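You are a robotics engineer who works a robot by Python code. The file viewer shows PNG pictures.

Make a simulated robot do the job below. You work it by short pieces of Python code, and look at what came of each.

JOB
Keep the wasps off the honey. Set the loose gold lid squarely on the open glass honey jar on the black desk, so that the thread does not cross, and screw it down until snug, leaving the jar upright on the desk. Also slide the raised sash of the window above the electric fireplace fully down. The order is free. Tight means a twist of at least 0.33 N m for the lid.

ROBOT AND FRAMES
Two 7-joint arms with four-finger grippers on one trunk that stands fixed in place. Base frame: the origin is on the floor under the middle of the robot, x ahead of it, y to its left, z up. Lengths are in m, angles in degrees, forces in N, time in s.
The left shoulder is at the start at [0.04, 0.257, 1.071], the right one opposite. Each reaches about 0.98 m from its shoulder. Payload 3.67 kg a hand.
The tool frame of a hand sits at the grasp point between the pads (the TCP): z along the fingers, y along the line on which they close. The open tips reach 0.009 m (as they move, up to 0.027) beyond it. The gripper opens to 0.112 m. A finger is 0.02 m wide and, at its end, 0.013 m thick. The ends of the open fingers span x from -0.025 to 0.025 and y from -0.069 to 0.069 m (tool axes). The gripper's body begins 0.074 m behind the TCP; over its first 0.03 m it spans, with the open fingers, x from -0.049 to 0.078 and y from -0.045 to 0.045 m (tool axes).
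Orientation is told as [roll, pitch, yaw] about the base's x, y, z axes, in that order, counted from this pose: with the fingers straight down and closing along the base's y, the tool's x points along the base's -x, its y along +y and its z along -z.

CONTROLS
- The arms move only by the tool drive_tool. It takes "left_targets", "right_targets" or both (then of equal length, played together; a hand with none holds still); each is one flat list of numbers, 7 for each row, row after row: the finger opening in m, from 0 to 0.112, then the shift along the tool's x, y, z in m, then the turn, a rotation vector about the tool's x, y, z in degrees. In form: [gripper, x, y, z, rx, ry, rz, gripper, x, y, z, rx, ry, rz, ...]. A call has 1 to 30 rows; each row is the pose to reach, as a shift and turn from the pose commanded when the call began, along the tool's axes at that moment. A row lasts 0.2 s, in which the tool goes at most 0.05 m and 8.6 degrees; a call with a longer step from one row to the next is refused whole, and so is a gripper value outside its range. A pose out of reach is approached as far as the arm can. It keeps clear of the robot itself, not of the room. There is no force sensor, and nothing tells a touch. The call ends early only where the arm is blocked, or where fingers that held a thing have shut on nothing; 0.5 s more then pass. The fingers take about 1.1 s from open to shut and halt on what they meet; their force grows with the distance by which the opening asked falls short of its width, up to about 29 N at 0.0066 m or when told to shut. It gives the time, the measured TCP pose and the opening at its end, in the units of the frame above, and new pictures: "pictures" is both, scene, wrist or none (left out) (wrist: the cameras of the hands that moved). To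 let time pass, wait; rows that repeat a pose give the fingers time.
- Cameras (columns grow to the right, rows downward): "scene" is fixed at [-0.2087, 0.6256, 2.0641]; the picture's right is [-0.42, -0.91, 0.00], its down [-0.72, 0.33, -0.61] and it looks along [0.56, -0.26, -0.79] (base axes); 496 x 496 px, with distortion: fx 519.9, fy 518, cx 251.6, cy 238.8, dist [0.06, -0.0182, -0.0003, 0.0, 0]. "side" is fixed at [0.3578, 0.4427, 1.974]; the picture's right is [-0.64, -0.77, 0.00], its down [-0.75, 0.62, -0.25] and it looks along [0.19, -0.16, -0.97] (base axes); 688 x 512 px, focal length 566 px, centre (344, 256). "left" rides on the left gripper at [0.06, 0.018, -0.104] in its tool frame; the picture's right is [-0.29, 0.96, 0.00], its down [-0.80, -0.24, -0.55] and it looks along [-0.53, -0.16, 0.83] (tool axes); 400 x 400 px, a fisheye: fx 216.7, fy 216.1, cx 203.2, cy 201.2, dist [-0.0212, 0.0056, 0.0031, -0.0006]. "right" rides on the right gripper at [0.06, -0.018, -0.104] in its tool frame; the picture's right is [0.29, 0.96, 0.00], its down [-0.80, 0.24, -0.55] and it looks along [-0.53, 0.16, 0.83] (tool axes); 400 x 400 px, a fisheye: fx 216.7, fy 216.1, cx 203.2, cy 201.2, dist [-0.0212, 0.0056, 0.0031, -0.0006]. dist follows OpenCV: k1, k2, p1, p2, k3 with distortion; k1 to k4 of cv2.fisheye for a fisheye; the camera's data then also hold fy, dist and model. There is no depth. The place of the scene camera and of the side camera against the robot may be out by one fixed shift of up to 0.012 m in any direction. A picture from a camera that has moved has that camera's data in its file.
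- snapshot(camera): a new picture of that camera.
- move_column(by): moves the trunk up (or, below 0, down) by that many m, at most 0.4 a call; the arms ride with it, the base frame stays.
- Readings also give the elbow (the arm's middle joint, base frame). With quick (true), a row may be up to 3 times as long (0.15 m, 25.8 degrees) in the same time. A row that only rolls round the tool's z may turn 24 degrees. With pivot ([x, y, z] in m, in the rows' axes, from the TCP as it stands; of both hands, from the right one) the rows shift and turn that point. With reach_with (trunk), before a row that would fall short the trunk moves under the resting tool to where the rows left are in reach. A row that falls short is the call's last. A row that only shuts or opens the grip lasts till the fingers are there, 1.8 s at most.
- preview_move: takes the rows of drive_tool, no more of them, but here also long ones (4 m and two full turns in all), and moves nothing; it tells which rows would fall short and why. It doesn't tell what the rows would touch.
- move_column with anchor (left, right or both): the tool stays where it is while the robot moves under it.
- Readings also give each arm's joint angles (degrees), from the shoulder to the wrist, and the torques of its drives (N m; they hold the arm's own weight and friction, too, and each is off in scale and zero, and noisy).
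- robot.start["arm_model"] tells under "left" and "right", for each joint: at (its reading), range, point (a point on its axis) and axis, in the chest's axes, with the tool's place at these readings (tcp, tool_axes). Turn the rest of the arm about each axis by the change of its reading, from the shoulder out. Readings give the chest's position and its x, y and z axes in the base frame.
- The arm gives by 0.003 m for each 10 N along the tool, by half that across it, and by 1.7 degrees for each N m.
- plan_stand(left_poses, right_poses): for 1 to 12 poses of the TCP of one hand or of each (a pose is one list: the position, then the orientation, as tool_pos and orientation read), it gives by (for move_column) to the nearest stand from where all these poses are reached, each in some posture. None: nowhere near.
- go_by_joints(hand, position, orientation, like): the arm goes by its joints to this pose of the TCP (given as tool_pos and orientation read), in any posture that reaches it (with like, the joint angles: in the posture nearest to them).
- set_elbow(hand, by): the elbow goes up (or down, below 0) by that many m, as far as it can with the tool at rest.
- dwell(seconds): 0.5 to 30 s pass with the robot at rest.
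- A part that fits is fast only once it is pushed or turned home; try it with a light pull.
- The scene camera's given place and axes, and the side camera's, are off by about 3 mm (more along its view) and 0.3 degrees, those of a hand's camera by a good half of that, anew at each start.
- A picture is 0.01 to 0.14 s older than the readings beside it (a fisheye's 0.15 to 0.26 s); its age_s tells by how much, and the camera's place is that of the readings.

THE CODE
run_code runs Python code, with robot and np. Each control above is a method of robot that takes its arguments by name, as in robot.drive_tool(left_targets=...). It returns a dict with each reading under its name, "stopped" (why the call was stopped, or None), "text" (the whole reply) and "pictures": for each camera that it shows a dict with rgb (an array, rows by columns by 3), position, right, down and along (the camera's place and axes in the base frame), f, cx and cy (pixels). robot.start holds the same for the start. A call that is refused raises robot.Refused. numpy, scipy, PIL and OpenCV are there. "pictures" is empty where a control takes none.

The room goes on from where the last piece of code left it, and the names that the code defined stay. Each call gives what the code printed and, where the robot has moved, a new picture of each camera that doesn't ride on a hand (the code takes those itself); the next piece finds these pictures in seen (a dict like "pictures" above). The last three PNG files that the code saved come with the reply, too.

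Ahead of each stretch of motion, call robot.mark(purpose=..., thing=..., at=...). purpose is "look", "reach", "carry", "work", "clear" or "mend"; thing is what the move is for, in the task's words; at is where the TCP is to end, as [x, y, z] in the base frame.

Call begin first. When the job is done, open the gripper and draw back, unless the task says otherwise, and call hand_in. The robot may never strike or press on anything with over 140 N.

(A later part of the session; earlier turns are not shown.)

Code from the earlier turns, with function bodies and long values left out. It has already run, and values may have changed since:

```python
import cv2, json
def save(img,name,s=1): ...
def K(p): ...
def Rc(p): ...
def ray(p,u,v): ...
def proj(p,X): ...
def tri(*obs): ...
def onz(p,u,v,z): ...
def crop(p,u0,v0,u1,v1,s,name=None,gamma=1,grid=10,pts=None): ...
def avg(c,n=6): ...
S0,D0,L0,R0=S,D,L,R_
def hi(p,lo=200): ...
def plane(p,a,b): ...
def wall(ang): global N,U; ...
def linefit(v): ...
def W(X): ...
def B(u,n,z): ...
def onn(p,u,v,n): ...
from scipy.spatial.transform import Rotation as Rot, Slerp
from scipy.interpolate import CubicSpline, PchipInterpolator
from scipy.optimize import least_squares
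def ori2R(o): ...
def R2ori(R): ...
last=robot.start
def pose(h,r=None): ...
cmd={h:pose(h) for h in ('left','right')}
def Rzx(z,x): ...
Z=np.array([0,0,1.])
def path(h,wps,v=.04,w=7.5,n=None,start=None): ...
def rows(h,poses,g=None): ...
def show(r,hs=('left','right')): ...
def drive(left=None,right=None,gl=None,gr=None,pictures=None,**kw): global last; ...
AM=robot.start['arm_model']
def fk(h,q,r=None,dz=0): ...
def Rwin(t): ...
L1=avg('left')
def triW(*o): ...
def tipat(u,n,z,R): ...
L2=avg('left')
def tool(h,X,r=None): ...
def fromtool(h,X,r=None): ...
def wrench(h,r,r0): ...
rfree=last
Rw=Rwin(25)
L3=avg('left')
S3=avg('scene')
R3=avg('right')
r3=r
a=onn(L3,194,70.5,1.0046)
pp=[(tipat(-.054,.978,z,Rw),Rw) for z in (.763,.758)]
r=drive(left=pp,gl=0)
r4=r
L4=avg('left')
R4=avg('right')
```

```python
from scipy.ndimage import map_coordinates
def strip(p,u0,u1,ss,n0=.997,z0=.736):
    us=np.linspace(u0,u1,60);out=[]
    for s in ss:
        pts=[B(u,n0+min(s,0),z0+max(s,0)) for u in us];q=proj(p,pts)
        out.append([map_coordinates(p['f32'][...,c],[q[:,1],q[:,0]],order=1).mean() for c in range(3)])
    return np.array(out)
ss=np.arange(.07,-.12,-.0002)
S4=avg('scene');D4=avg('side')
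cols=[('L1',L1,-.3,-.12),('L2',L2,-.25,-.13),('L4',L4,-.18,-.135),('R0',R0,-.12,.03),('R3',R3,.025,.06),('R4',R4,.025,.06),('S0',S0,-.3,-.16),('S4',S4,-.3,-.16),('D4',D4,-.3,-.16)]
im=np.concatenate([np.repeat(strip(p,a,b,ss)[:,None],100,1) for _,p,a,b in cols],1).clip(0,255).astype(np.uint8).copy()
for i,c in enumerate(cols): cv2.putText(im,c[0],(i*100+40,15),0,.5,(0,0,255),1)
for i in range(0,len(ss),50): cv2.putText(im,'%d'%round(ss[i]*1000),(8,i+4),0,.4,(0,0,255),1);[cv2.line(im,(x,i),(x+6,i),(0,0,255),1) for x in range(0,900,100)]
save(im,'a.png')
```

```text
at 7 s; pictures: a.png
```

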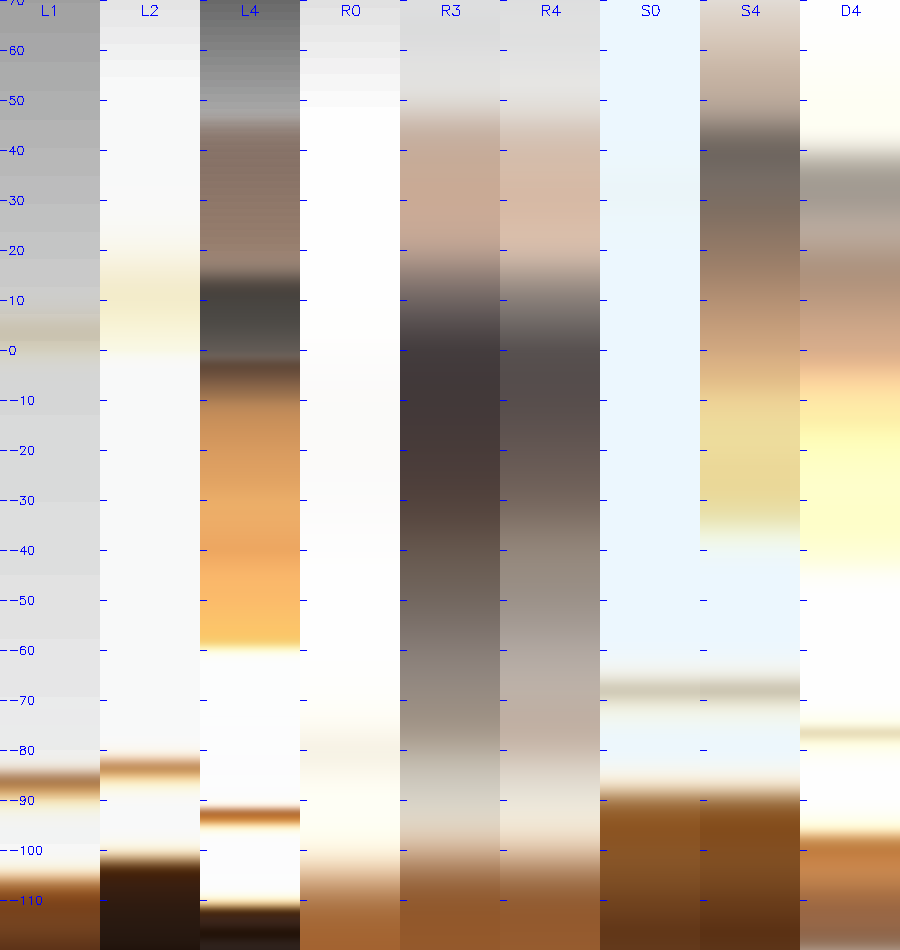

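```python
for nm,p in (('L0',L0),('L1',L1),('L2',L2),('L3',L3),('L4',L4),('R0',R0),('R3',R3),('R4',R4)): print(nm,W(p['position']),W(p['along']))
cols=[('L0',L0,-.3,-.15),('L1',L1,-.2,-.05),('L2',L2,-.2,-.05),('L3',L3,-.17,-.135),('L4',L4,-.17,-.135),('R0',R0,-.08,.0),('R3',R3,-.02,.0),('R4',R4,-.02,.0),('S4',S4,-.3,-.16)]
im=np.concatenate([np.repeat(strip(p,a,b,ss)[:,None],100,1) for _,p,a,b in cols],1).clip(0,255).astype(np.uint8).copy()
for i,c in enumerate(cols): cv2.putText(im,c[0],(i*100+40,15),0,.5,(0,0,255),1)
for i in range(0,len(ss),50): cv2.putText(im,'%d'%round(ss[i]*1000),(8,i+4),0,.4,(0,0,255),1);[cv2.line(im,(x,i),(x+6,i),(0,0,255),1) for x in range(0,900,100)]
save(im,'a.png')
crop(L4,0,0,400,400,2.5,'b.png',grid=20,pts=proj(L4,[B(u,.913,.736) for u in np.linspace(-.25,.1,30)]))
crop(L2,0,0,400,400,2.5,'c.png',grid=20,pts=proj(L2,[B(u,.913,.736) for u in np.linspace(-.25,.1,30)]))
print(r4['text'])
```

```text
L0 [-0.0916  0.6715  1.1644] [ 0.4891  0.2608 -0.8323]
L1 [-0.1203  0.8026  1.0521] [ 0.534   0.3493 -0.7701]
L2 [-0.1149  0.9168  1.0545] [ 0.5328  0.2768 -0.7997]
L3 [-0.1121  0.9389  0.9051] [ 0.5293  0.2135 -0.8211]
L4 [-0.1116  0.9367  0.9058] [ 0.5305  0.2244 -0.8174]
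R0 [0.3275 0.3074 1.1844] [ 0.2636  0.4856 -0.8336]
R3 [0.327  0.3058 1.1868] [ 0.2626  0.4867 -0.8332]
R4 [0.3272 0.3052 1.1867] [ 0.2637  0.4869 -0.8327]
clock: 7.4
left_tool_pos: [0.6433, 0.7222, 0.8033]
left_orientation: [26.1, 0.0, -44.8]
left_finger_gap: 0.0
left_joint angles: [93.4, 70.6, -105.3, 64.9, 77.7, -59.9, -44.7]
left_joint torques: [-0.34, -2.49, -3.91, 3.04, 1.74, -1.11, -0.05]
left_elbow: [0.1869, 0.5785, 1.0719]
right_tool_pos: [0.5069, 0.0042, 1.0806]
right_orientation: [-0.1, -0.1, 0.0]
right_finger_gap: 0.1119
right_joint angles: [97.7, 17.4, -67.1, 89.1, -82.4, 115.2, -105.2]
right_joint torques: [16.62, 0.7, 17.93, -0.47, -0.07, -0.2, 0.21]
right_elbow: [0.3796, -0.3336, 1.1292]
left joints allow a turn about the tool's z of: [120.0, -210.0]
trunk travel left (down, up): [-0.191, 0.323]
chest position: [0.002, -0.0007, 1.0709]
chest axes: [[1.0, 0.0001, -0.0013], [-0.0001, 1.0, 0.0009], [0.0013, -0.0009, 1.0]]
at 7 s; pictures: a.png, b.png, c.png
```

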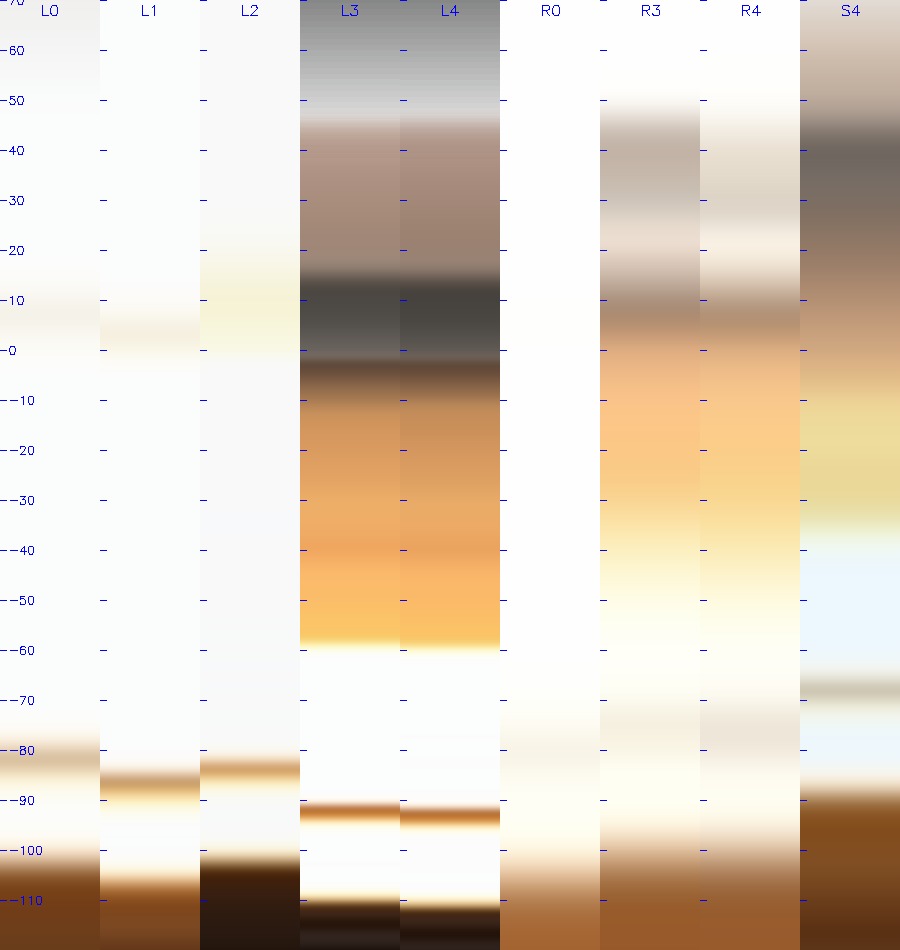

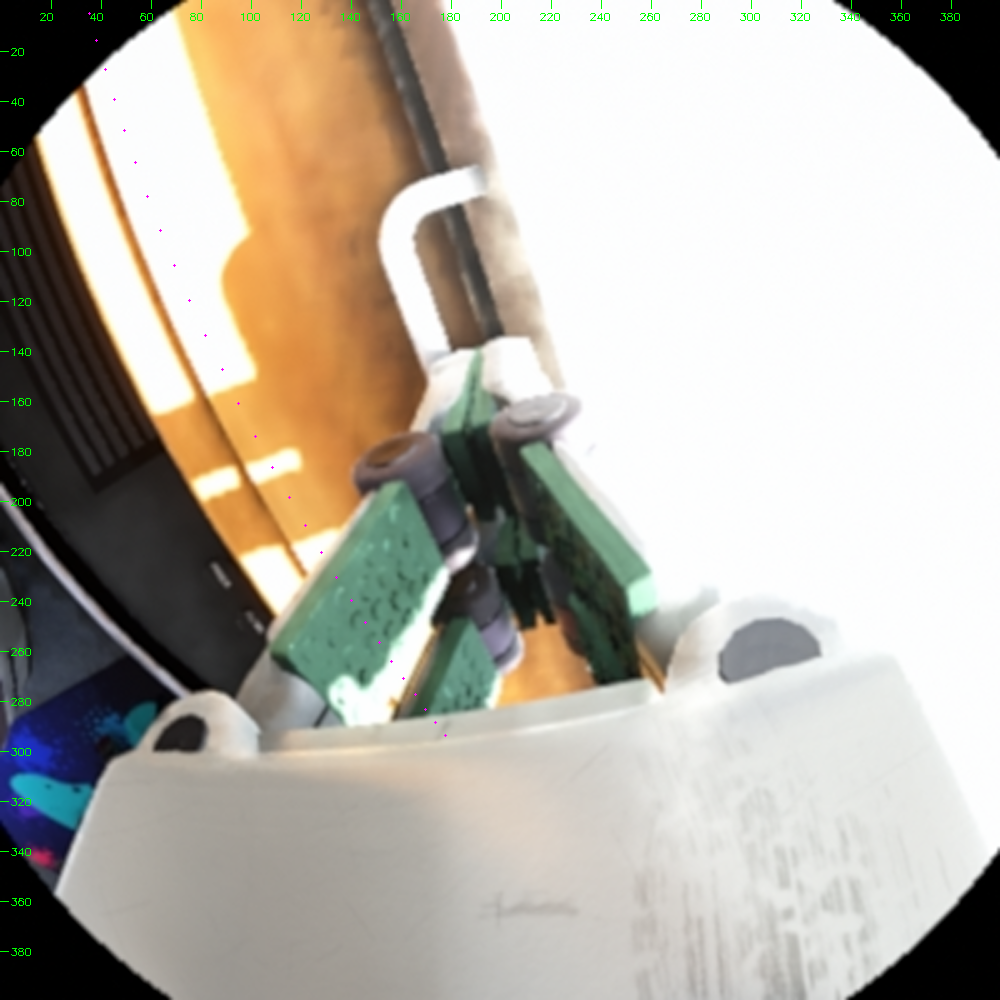

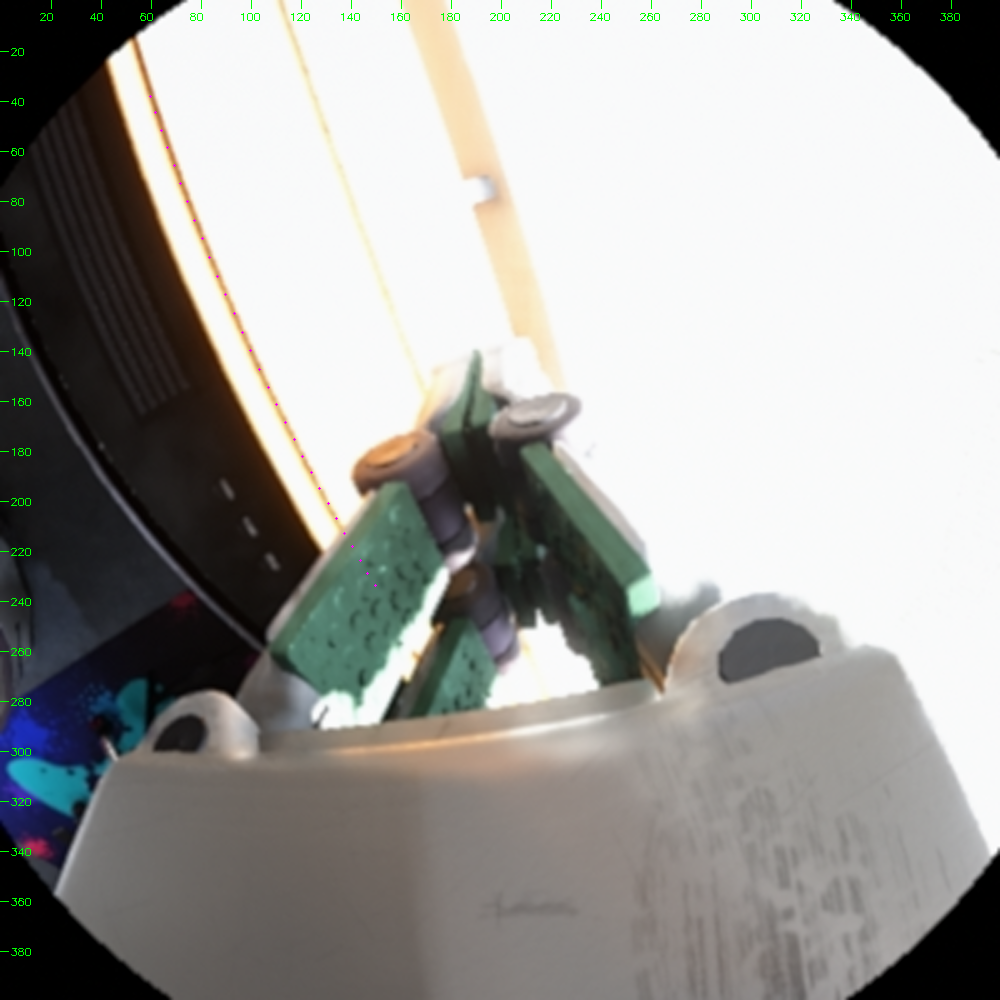

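```python
print(robot.snapshot(camera='left').keys())
def ik(h,p,R,q0,wreg=.0004):
    rg=np.array(AM[h]['range']);q0=np.clip(np.array(q0,float),rg[:,0]+.01,rg[:,1]-.01)
    def f(q):
        a,b,_,_=fk(h,q);return np.r_[(a-p)*10,Rot.from_matrix(R.T@b).as_rotvec()*3,(q-q0)*wreg]
    s=least_squares(f,q0,bounds=(rg[:,0],rg[:,1]));return s.x,np.linalg.norm(s.fun[:6])
def sim(h,ps,every=3):
    q=last[h+'_joint angles']
    for i,(p,R) in enumerate(ps):
        q,e=ik(h,p,R,q)
        if i%every==0 or i==len(ps)-1:
            pts=fk(h,q)[2];print(i,W(p).round(2),q.round(),round(e,3),'elb',W(pts[3]).round(2),'wr',W(pts[5]).round(2))
def Rjar(t,az=0):
    t=np.radians(t);a=np.radians(az);return Rzx((U*np.cos(a)+N*np.sin(a))*np.cos(t)-Z*np.sin(t),Z)
def swingtwist(Ra,Rb,ss_,ts_,sign):
    ax=np.cross(Ra[:,2],Rb[:,2]);an=np.arctan2(np.linalg.norm(ax),Ra[:,2]@Rb[:,2]);ax/=np.linalg.norm(ax)
    Rs=Rot.from_rotvec(ax*an).as_matrix()@Ra;tw=Rot.from_matrix(Rs.T@Rb).as_rotvec()[2]
    if tw*sign<0: tw+=sign*2*np.pi
    print('swing',np.degrees(an),'twist',np.degrees(tw))
    return [Rot.from_rotvec(ax*an*s).as_matrix()@Ra@Rot.from_rotvec([0,0,tw*t]).as_matrix() for s,t in zip(ss_,ts_)]
n=26
lift=[(tipat(-.054,.977,.785,Rw),Rw),(tipat(-.054,.968,.812,Rw),Rw)]
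pos=path('left',[(B(-.055,.88,.865),None),(B(-.05,.72,.87),None),(B(.08,.50,.86),None),(B(.27,.385,.82),None),(B(.41,.362,.795),None)],n=n,start=lift[-1])
w=np.ones(n);w[0]=w[-1]=.4;w[-2]=.7;s_=np.cumsum(w)/w.sum()
cand={}
for sg in (1,-1):
    Rs=swingtwist(Rw,Rjar(8),s_,s_,sg);cand[sg]=lift+[(p[0],R) for p,R in zip(pos,Rs)]
    sim('left',cand[sg]);print(robot.preview_move(left_targets=rows('left',cand[sg]))['text'])
for yaw in (45,):
    pr=path('right',[([.752,-.023,.84],ori2R([0,0,yaw])),([.752,-.023,.76],None),([.64,-.125,.84],None)]);sim('right',pr)
print('desk corner',triW((S0,365,241),(R0,137,107)),'edge',W(onz(D0,370,164,.74)),W(onz(R0,170,153,.74)),W(onz(R0,150,122,.74)),W(onz(R0,125,115,.74)))
```

```text
dict_keys(['stopped', 'text', 'taken', 'pictures'])
swing 82.75377178292388 twist 158.18380391131456
0 [-0.05  0.97  0.81] [  93.   70. -105.   63.   80.  -61.  -47.] 0.0 elb [-0.27  0.54  1.07] wr [-0.05  0.87  1.01]
3 [-0.06  0.91  0.86] [  99.   81. -103.   81.   77.  -66.  -52.] 0.0 elb [-0.33  0.51  1.08] wr [-0.07  0.82  1.06]
6 [-0.06  0.8   0.87] [ 101.   98. -101.  105.   79.  -64.  -67.] 0.0 elb [-0.41  0.45  1.06] wr [-0.12  0.72  1.06]
9 [-0.04  0.7   0.87] [ 101.  111. -101.  123.   81.  -58.  -84.] 0.0 elb [-0.46  0.38  1.05] wr [-0.14  0.62  1.05]
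12 [0.   0.61 0.87] [ 100.  118. -105.  137.   79.  -49.  -99.] 0.0 elb [-0.48  0.34  1.04] wr [-0.13  0.54  1.03]
15 [0.06 0.52 0.86] [ 102.  116. -113.  144.   75.  -38. -112.] 0.219 elb [-0.47  0.35  1.03] wr [-0.09  0.49  1.  ]
18 [0.14 0.45 0.85] [ 126.  107. -147.  144.   53.  -28. -114.] 0.392 elb [-0.43  0.41  1.  ] wr [-0.03  0.45  0.95]
21 [0.23 0.4  0.83] [ 106.   74. -139.  144.  -18.  -33.  -53.] 0.052 elb [-0.3   0.53  1.08] wr [0.03 0.38 0.91]
24 [0.32 0.37 0.81] [  94.   52. -131.  132.  -35.  -43.  -50.] 0.0 elb [-0.17  0.56  1.07] wr [0.11 0.36 0.86]
27 [0.41 0.36 0.8 ] [  89.   38. -127.  117.  -44.  -44.  -51.] 0.0 elb [-0.08  0.55  1.05] wr [0.19 0.36 0.83]
left hand would fall short: row 15, 16, 17, 18, 19, 20, 21, 22, 23, 24, 25, 26, 27, 28 (row 15: joint 4 at its end (1 is at the shoulder); short by 0.026 m and 5.0 degrees; another posture of the arm reaches the last pose; with reach_with the robot looks for a place from which the rows are in reach)
swing 82.75377178292388 twist -201.81619608868544
0 [-0.05  0.97  0.81] [  93.   70. -105.   63.   80.  -61.  -47.] 0.0 elb [-0.27  0.54  1.07] wr [-0.05  0.87  1.01]
3 [-0.06  0.91  0.86] [  99.   81. -102.   81.   77.  -66.  -31.] 0.0 elb [-0.33  0.51  1.08] wr [-0.07  0.82  1.06]
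6 [-0.06  0.8   0.87] [ 101.   98. -101.  105.   79.  -64.   -2.] 0.0 elb [-0.41  0.45  1.06] wr [-0.12  0.72  1.06]
9 [-0.04  0.7   0.87] [ 102.  111. -102.  123.   81.  -58.   24.] 0.0 elb [-0.46  0.38  1.05] wr [-0.14  0.62  1.05]
12 [0.   0.61 0.87] [ 103.  118. -107.  137.   79.  -50.   54.] 0.0 elb [-0.48  0.34  1.03] wr [-0.13  0.54  1.03]
15 [0.06 0.52 0.86] [ 109.  118. -119.  144.   74.  -41.   83.] 0.218 elb [-0.47  0.35  1.01] wr [-0.09  0.49  1.  ]
18 [0.14 0.45 0.85] [ 126.  107. -147.  144.   53.  -28.  127.] 0.391 elb [-0.43  0.41  1.  ] wr [-0.03  0.45  0.95]
21 [0.23 0.4  0.83] [ 121.   93. -147.  144.   37.  -15.  172.] 0.651 elb [-0.39  0.46  1.05] wr [-0.01  0.43  0.94]
24 [0.32 0.37 0.81] [ -3.  37. -30. 132.  21. -31. 172.] 0.0 elb [-0.28  0.36  0.78] wr [0.11 0.36 0.86]
27 [0.41 0.36 0.8 ] [  4.  23. -34. 117.  30. -24. 172.] 0.0 elb [-0.2   0.33  0.74] wr [0.19 0.36 0.83]
left hand would fall short: row 15, 16, 17, 18, 19, 20, 21, 22, 23, 24 (row 15: joint 4 at its end (1 is at the shoulder); short by 0.022 m and 6.0 degrees; another posture of the arm reaches the last pose; with reach_with the robot looks for a place from which the rows are in reach)
0 [0.38 0.38 1.07] [  97.   16.  -69.   84.  -85.  114. -112.] 0.0 elb [0.5  0.03 1.13] wr [0.38 0.38 1.29]
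3 [0.48 0.46 1.  ] [  95.    9.  -75.   59.  -94.  106. -148.] 0.0 elb [0.48 0.07 1.11] wr [0.48 0.46 1.22]
6 [0.54 0.5  0.91] [  94.    4.  -88.   44.  -90.   93. -172.] 0.183 elb [0.45 0.1  1.1 ] wr [0.52 0.49 1.13]
9 [0.55 0.51 0.8 ] [  90.    8.  -99.   54.  -90.   79. -172.] 0.607 elb [0.47 0.08 1.07] wr [0.5  0.47 1.02]
12 [0.55 0.48 0.77] [  88.   12. -101.   59.  -90.   77. -172.] 0.482 elb [0.49 0.06 1.06] wr [0.51 0.45 0.99]
15 [0.54 0.36 0.84] [  91.   31.  -93.   82.  -90.   88. -172.] 0.12 elb [ 0.54 -0.04  1.07] wr [0.53 0.36 1.06]
desk corner (array([0.4623, 0.3   , 0.7829]), [0.0044, 0.0044]) edge [0.4829 0.5531 0.74  ] [0.4716 0.4199 0.74  ] [0.4712 0.3374 0.74  ] [0.5094 0.2939 0.74  ]
at 7 s; pictures: scene, side
```

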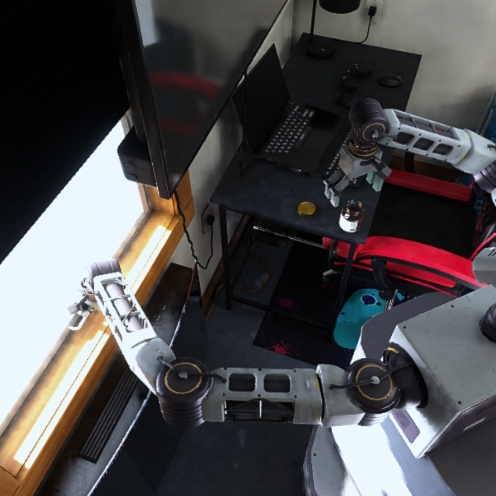

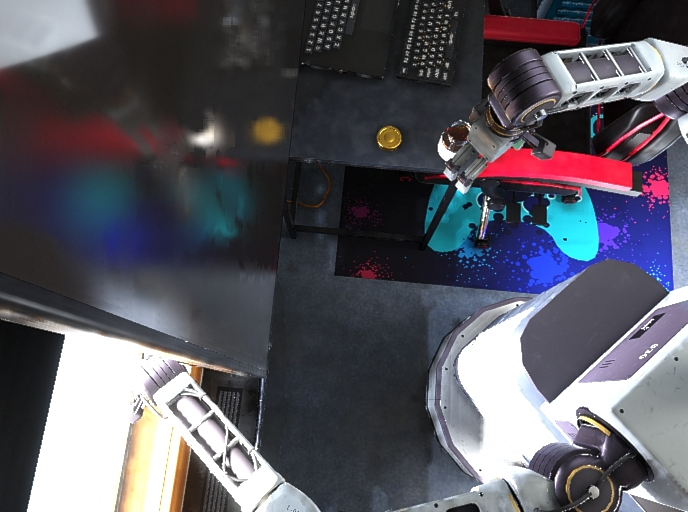

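```python
cab=np.concatenate([np.linspace(B(*a),B(*b),20) for a,b in [((.09,.73,1.35),(.126,.738,1.047)),((.126,.738,1.047),(.162,.744,.914)),((.162,.744,.914),(.27,.77,.667))]])
n=23
w=np.ones(n);w[0]=w[-1]=.4;w[-2]=.7;s_=np.cumsum(w)/w.sum()
Rj=Rjar(8);pj=B(.415,.362,.795)
Rs=swingtwist(Rw,Rj,s_**1.15,s_,1)
w0=lift[-1][0]-.22*Rw[:,2]
f=CubicSpline([0,.12,.32,.52,.75,1],[w0,B(-.065,.81,1.06),B(-.075,.68,1.05),B(-.02,.56,1.0),B(.08,.45,.92),pj-.22*Rj[:,2]])
pl=lift+[(f(s)+.22*R[:,2],R) for s,R in zip(s_,Rs)]
sim('left',pl,2)
print('cable',min(np.linalg.norm(cab-(p-k*R[:,2]),axis=1).min() for p,R in pl for k in (-.03,0,.1,.2)))
print('steps',max(np.linalg.norm(pl[i+1][0]-pl[i][0]) for i in range(len(pl)-1)),max(np.degrees(Rot.from_matrix(pl[i][1].T@pl[i+1][1]).magnitude()) for i in range(len(pl)-1)))
cmd['right']=(cmd['right'][0],ori2R([-.1,0,0]))
pr=path('right',[([.70,-.017,.93],ori2R([0,0,0])),([.752,-.024,.84],None)],n=15)
pr=[cmd['right']]*(len(pl)-len(pr))+pr
gl=[0]*14+list(np.linspace(.015,.112,7))+[.112]*4
print(robot.preview_move(left_targets=rows('left',pl,gl),right_targets=rows('right',pr))['text'])
```

```text
swing 82.75377178292388 twist 158.18380391131456
0 [-0.05  0.97  0.81] [  93.   70. -105.   63.   80.  -61.  -47.] 0.0 elb [-0.27  0.54  1.07] wr [-0.05  0.87  1.01]
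2 [-0.05  0.95  0.84] [  97.   73. -104.   68.   78.  -65.  -48.] 0.0 elb [-0.29  0.53  1.08] wr [-0.05  0.86  1.04]
4 [-0.04  0.91  0.86] [  99.   80. -103.   81.   79.  -65.  -60.] 0.0 elb [-0.33  0.51  1.08] wr [-0.06  0.81  1.06]
6 [-0.02  0.85  0.87] [ 100.   88. -102.   95.   79.  -63.  -71.] 0.0 elb [-0.37  0.48  1.07] wr [-0.07  0.76  1.06]
8 [0.   0.78 0.86] [ 100.   95. -102.  108.   79.  -59.  -81.] 0.0 elb [-0.4   0.46  1.07] wr [-0.08  0.69  1.05]
10 [0.04 0.71 0.86] [  99.   98. -104.  119.   77.  -52.  -89.] 0.0 elb [-0.41  0.44  1.06] wr [-0.06  0.63  1.04]
12 [0.1  0.65 0.85] [  97.   97. -106.  127.   71.  -43.  -93.] 0.0 elb [-0.41  0.45  1.06] wr [-0.03  0.58  1.01]
14 [0.16 0.59 0.83] [  94.   92. -109.  132.   57.  -34.  -92.] 0.0 elb [-0.39  0.47  1.06] wr [0.   0.53 0.98]
16 [0.22 0.53 0.82] [  90.   83. -111.  133.   34.  -29.  -82.] 0.0 elb [-0.34  0.5   1.06] wr [0.04 0.48 0.95]
18 [0.28 0.48 0.81] [  81.   72. -107.  131.    8.  -28.  -72.] 0.0 elb [-0.29  0.53  1.04] wr [0.08 0.44 0.92]
20 [0.34 0.43 0.8 ] [  72.   61. -103.  127.  -13.  -30.  -70.] 0.0 elb [-0.23  0.55  1.01] wr [0.13 0.41 0.88]
22 [0.39 0.39 0.8 ] [  67.   51. -100.  120.  -31.  -32.  -71.] 0.0 elb [-0.17  0.54  0.97] wr [0.17 0.38 0.84]
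24 [0.42 0.36 0.8 ] [  64.   45. -100.  116.  -40.  -32.  -72.] 0.0 elb [-0.14  0.54  0.95] wr [0.2  0.36 0.83]
cable 0.12211954701395351
steps 0.04277481238153722 8.55848640645219
every row is in reach
at 7 s; pictures: scene, side
```

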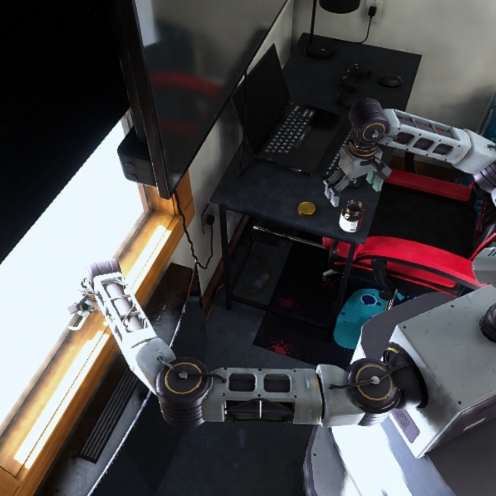

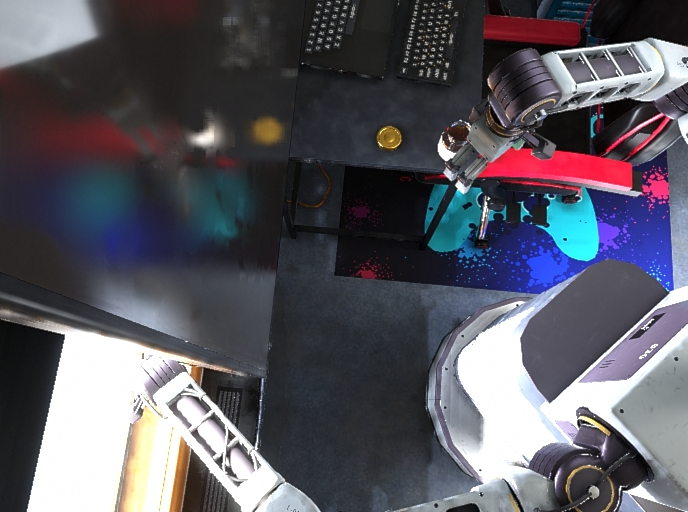

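```python
robot.mark(purpose='clear',thing='sash of the window',at=list(map(float,pl[6][0])))
r=drive(left=pl[:7],gl=0)
L5=avg('left');R5=avg('right')
crop(L5,0,0,400,400,2.5,'a.png',grid=20)
crop(R5,330,200,400,280,12,'b.png',grid=10)
```

```text
t 9.2 stopped None chest [0.0051, 0.0026, 1.0703]
left pos [0.5787 0.6129 0.8691] W [-0.0212  0.8427  0.8691] ori [27.8, 2.5, -79.7] gap 0.0 
  err mm(W) [ 2.5 -2.6  2.1] rot(tool) [-0.48 -0.02  0.17] 
  q [97.7, 89.6, -98.0, 97.7, 78.1, -63.9, -69.5] tq [12.11, -3.16, 17.29, 0.57, -0.46, 0.78, -0.14] elbow [0.076, 0.6075, 1.0714]
at 9 s; pictures: scene, side, a.png, b.png
```

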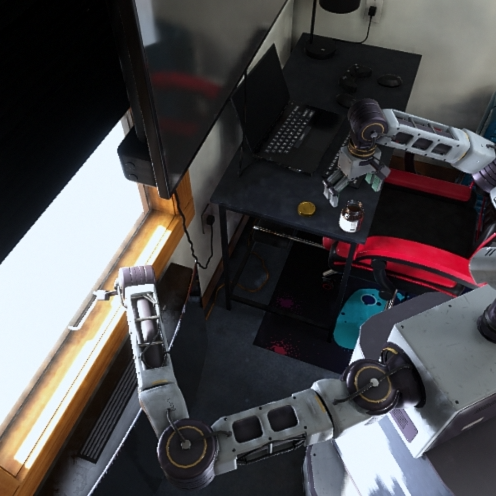

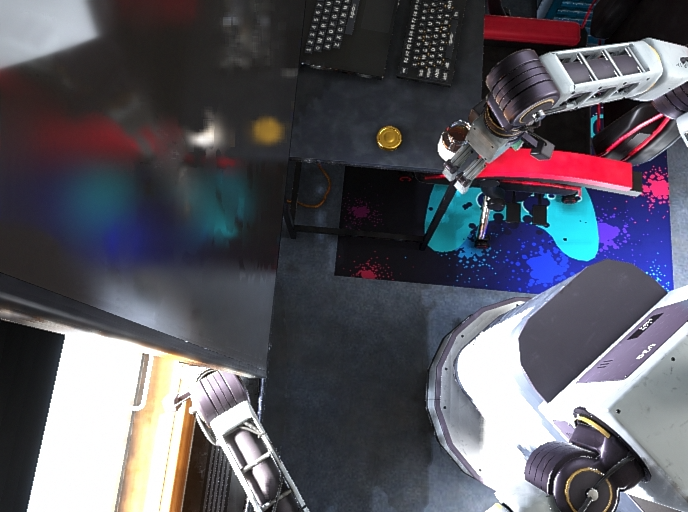

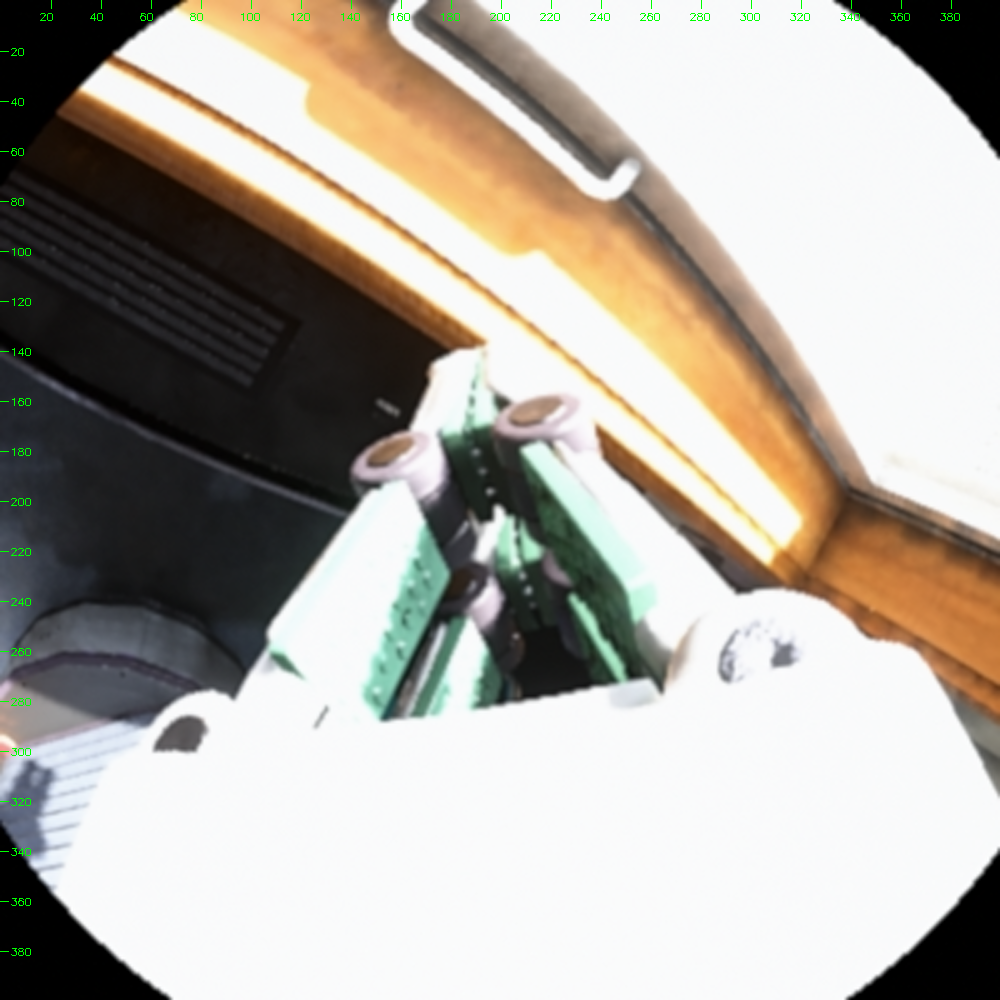

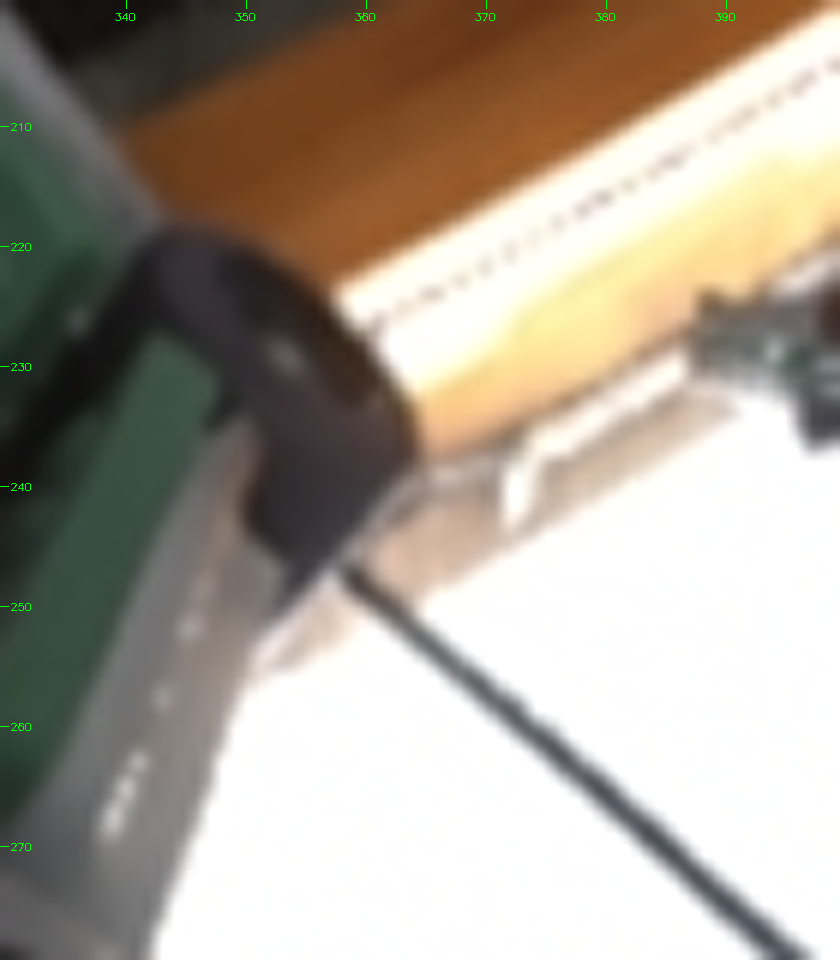

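```python
crop(L5,230,50,400,240,6,'a.png',grid=20)
crop(L5,160,0,290,120,8,'b.png',grid=20)
S5=avg('scene')
a=crop(S4,20,300,100,400,6);b=crop(S5,20,300,100,400,6);save(np.concatenate([a,b],1),'c.png')
```

```text
at 9 s; pictures: a.png, b.png, c.png
```

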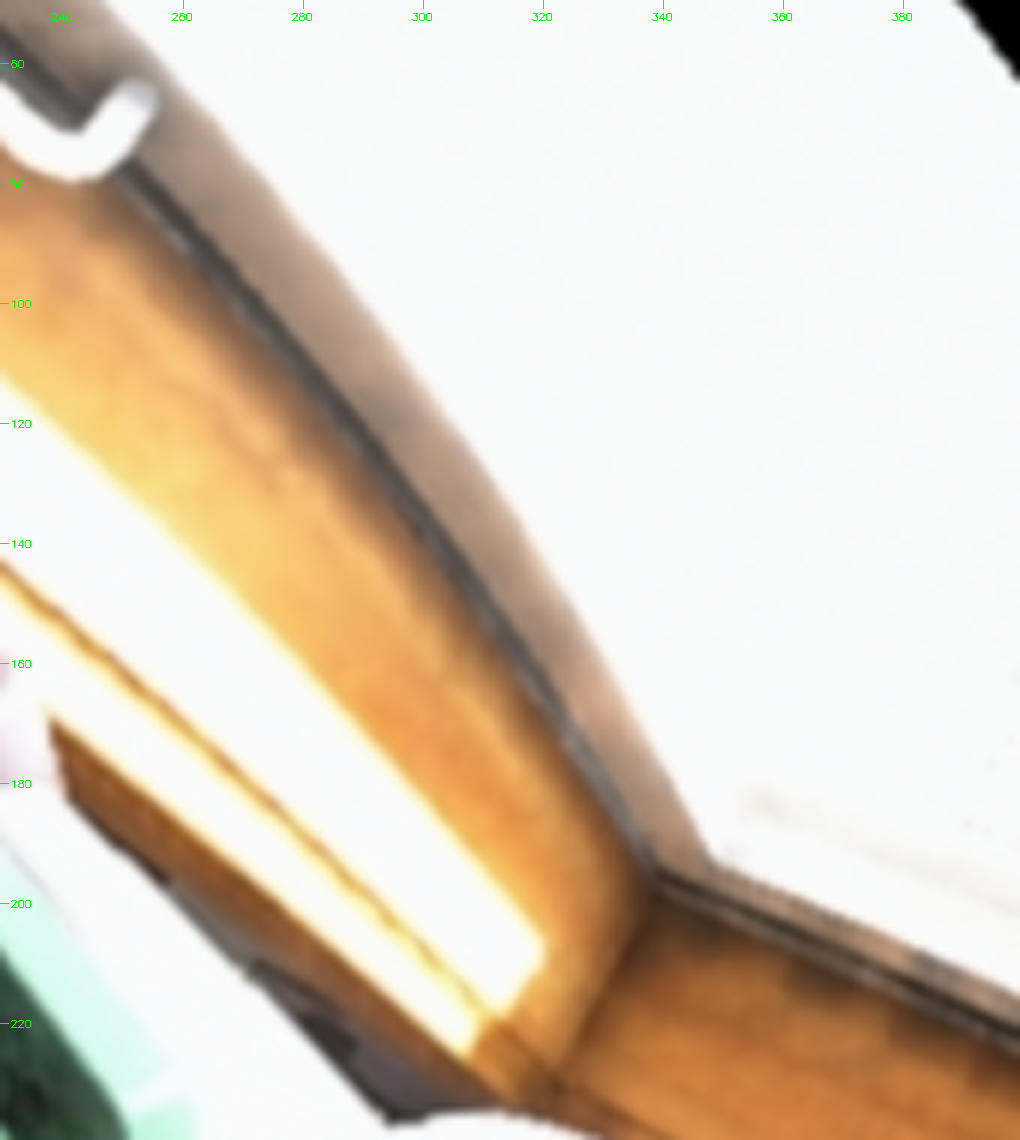

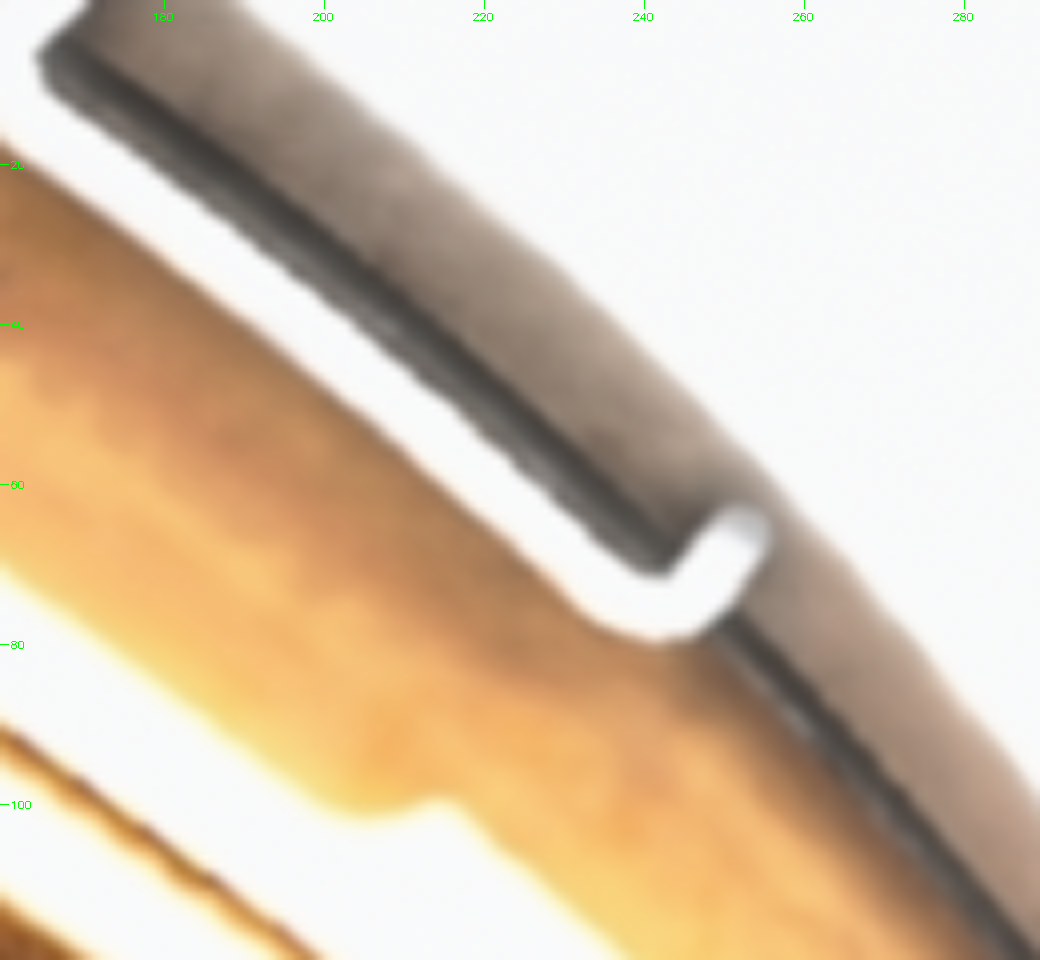

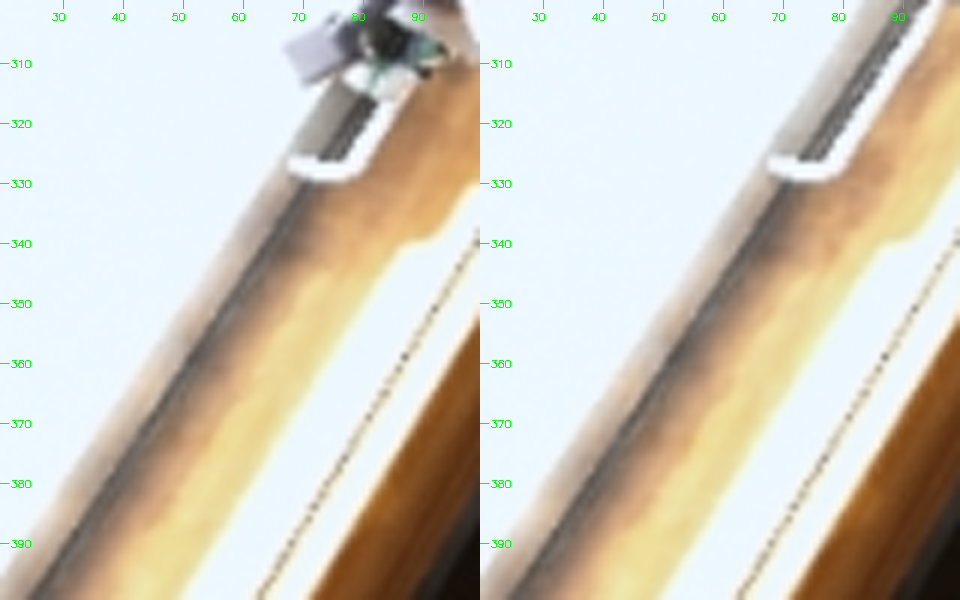

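```python
robot.mark(purpose='reach',thing='honey jar (left hand) and gold lid (right hand)',at=list(map(float,pr[-1][0])))
r=drive(left=pl[7:],gl=gl[7:],right=pr[7:],gr=[.112]*10+list(np.linspace(.108,.088,5))+[.088]*3)
L6=avg('left');R6=avg('right');S6=avg('scene');D6=avg('side');r6=r
crop(L6,0,0,400,400,2.5,'a.png',grid=20)
crop(R6,0,0,400,400,2.5,'b.png',grid=20)
```

```text
t 13.3 stopped None chest [0.0058, 0.0013, 1.0694]
left pos [ 0.5483 -0.0371  0.7955] W [0.4152 0.36   0.7955] ori [-1.3, 82.1, 133.9] gap 0.1119 
  err mm(W) [ 0.2 -2.   0.5] rot(tool) [0.01 0.1  0.18] 
  q [68.0, 44.8, -103.4, 117.5, -40.0, -34.7, -71.2] tq [16.99, 0.74, 14.44, 4.75, -0.94, -0.2, -0.07] elbow [0.2914, 0.4846, 0.9617]
right pos [ 0.7535 -0.0233  0.8383] W [0.5511 0.5144 0.8383] ori [-0.1, 0.1, 0.1] gap 0.0873 
  err mm(W) [ 0.6  1.6 -1.7] rot(tool) [ 0.1  0.1 -0.1] 
  q [90.3, -4.4, -92.7, 25.8, -87.4, 88.9, -150.0] tq [21.94, 0.86, 9.02, 0.13, -0.07, -0.2, 0.19] elbow [0.3894, -0.1995, 1.0693]
at 13 s; pictures: scene, side, a.png, b.png
```

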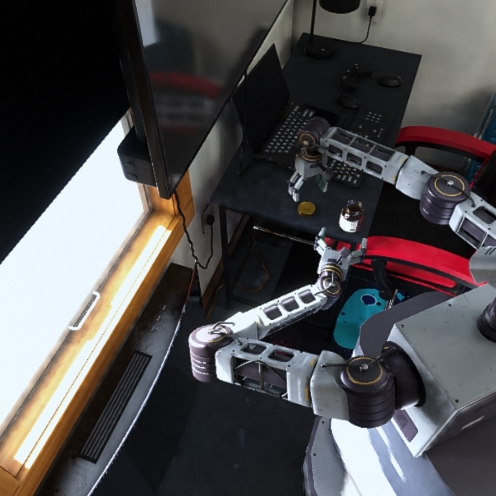

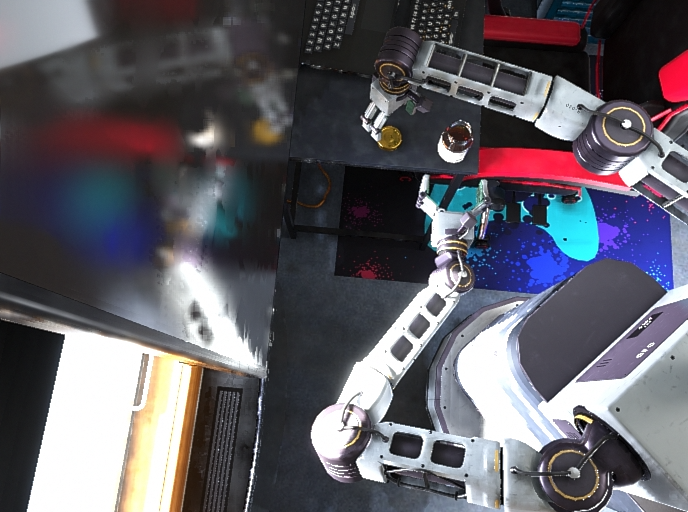

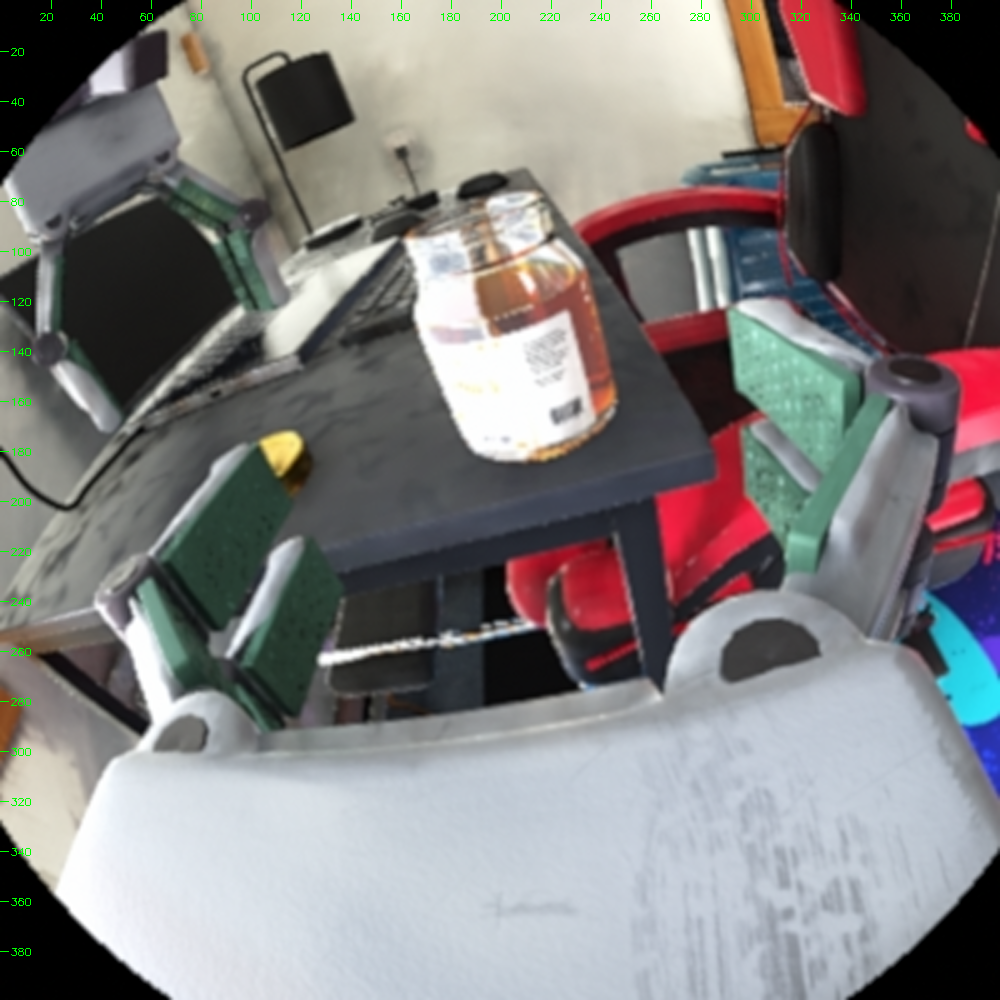

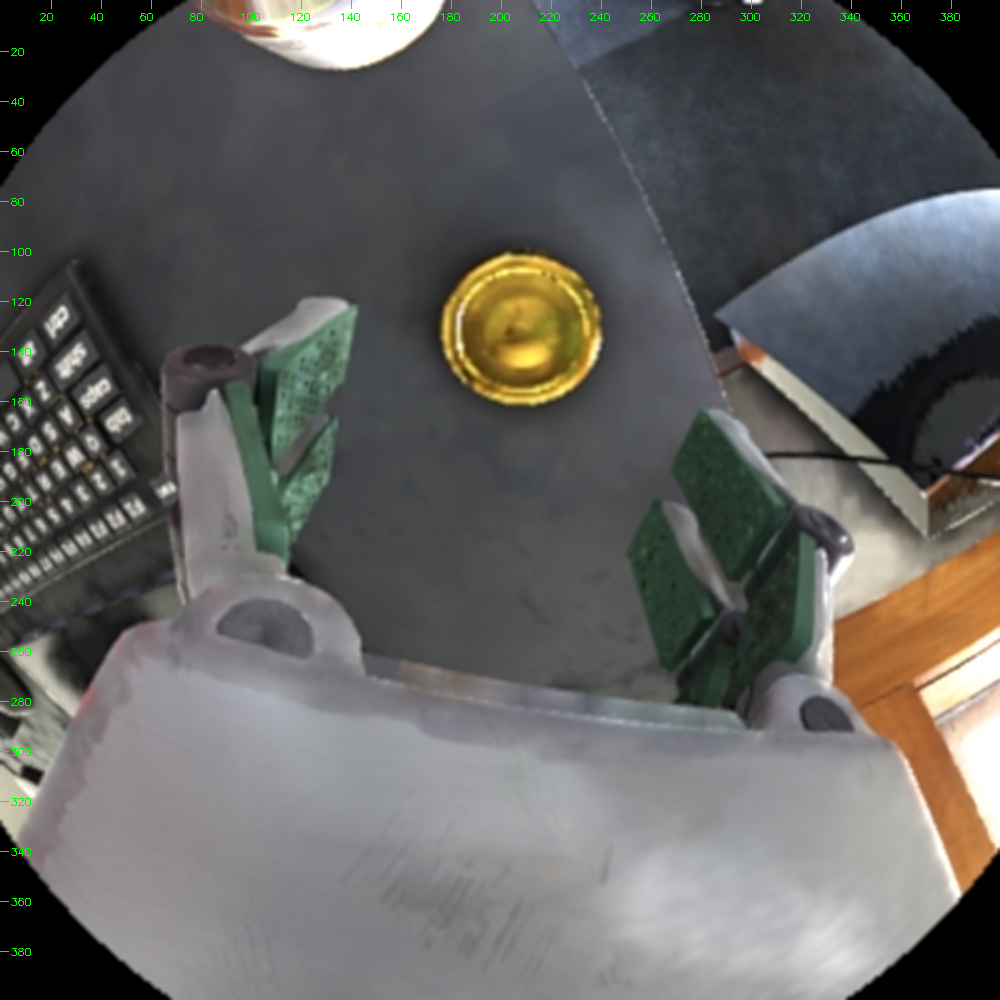

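```python
crop(L6,150,65,295,205,7,'a.png',grid=10)
crop(R6,165,88,255,175,10,'b.png',grid=10)
crop(L6,0,60,150,230,6,'c.png',grid=10)
print('lid',triW((R6,208.3,131.5),(R0,163.7,197.6)))
print('corner',triW((L6,285,179),(R0,137,107)))
```

```text
lid (array([0.5455, 0.5094, 0.7453]), [0.0012, 0.0012])
corner (array([0.4774, 0.2945, 0.7393]), [0.0002, 0.0002])
at 13 s; pictures: a.png, b.png, c.png
```

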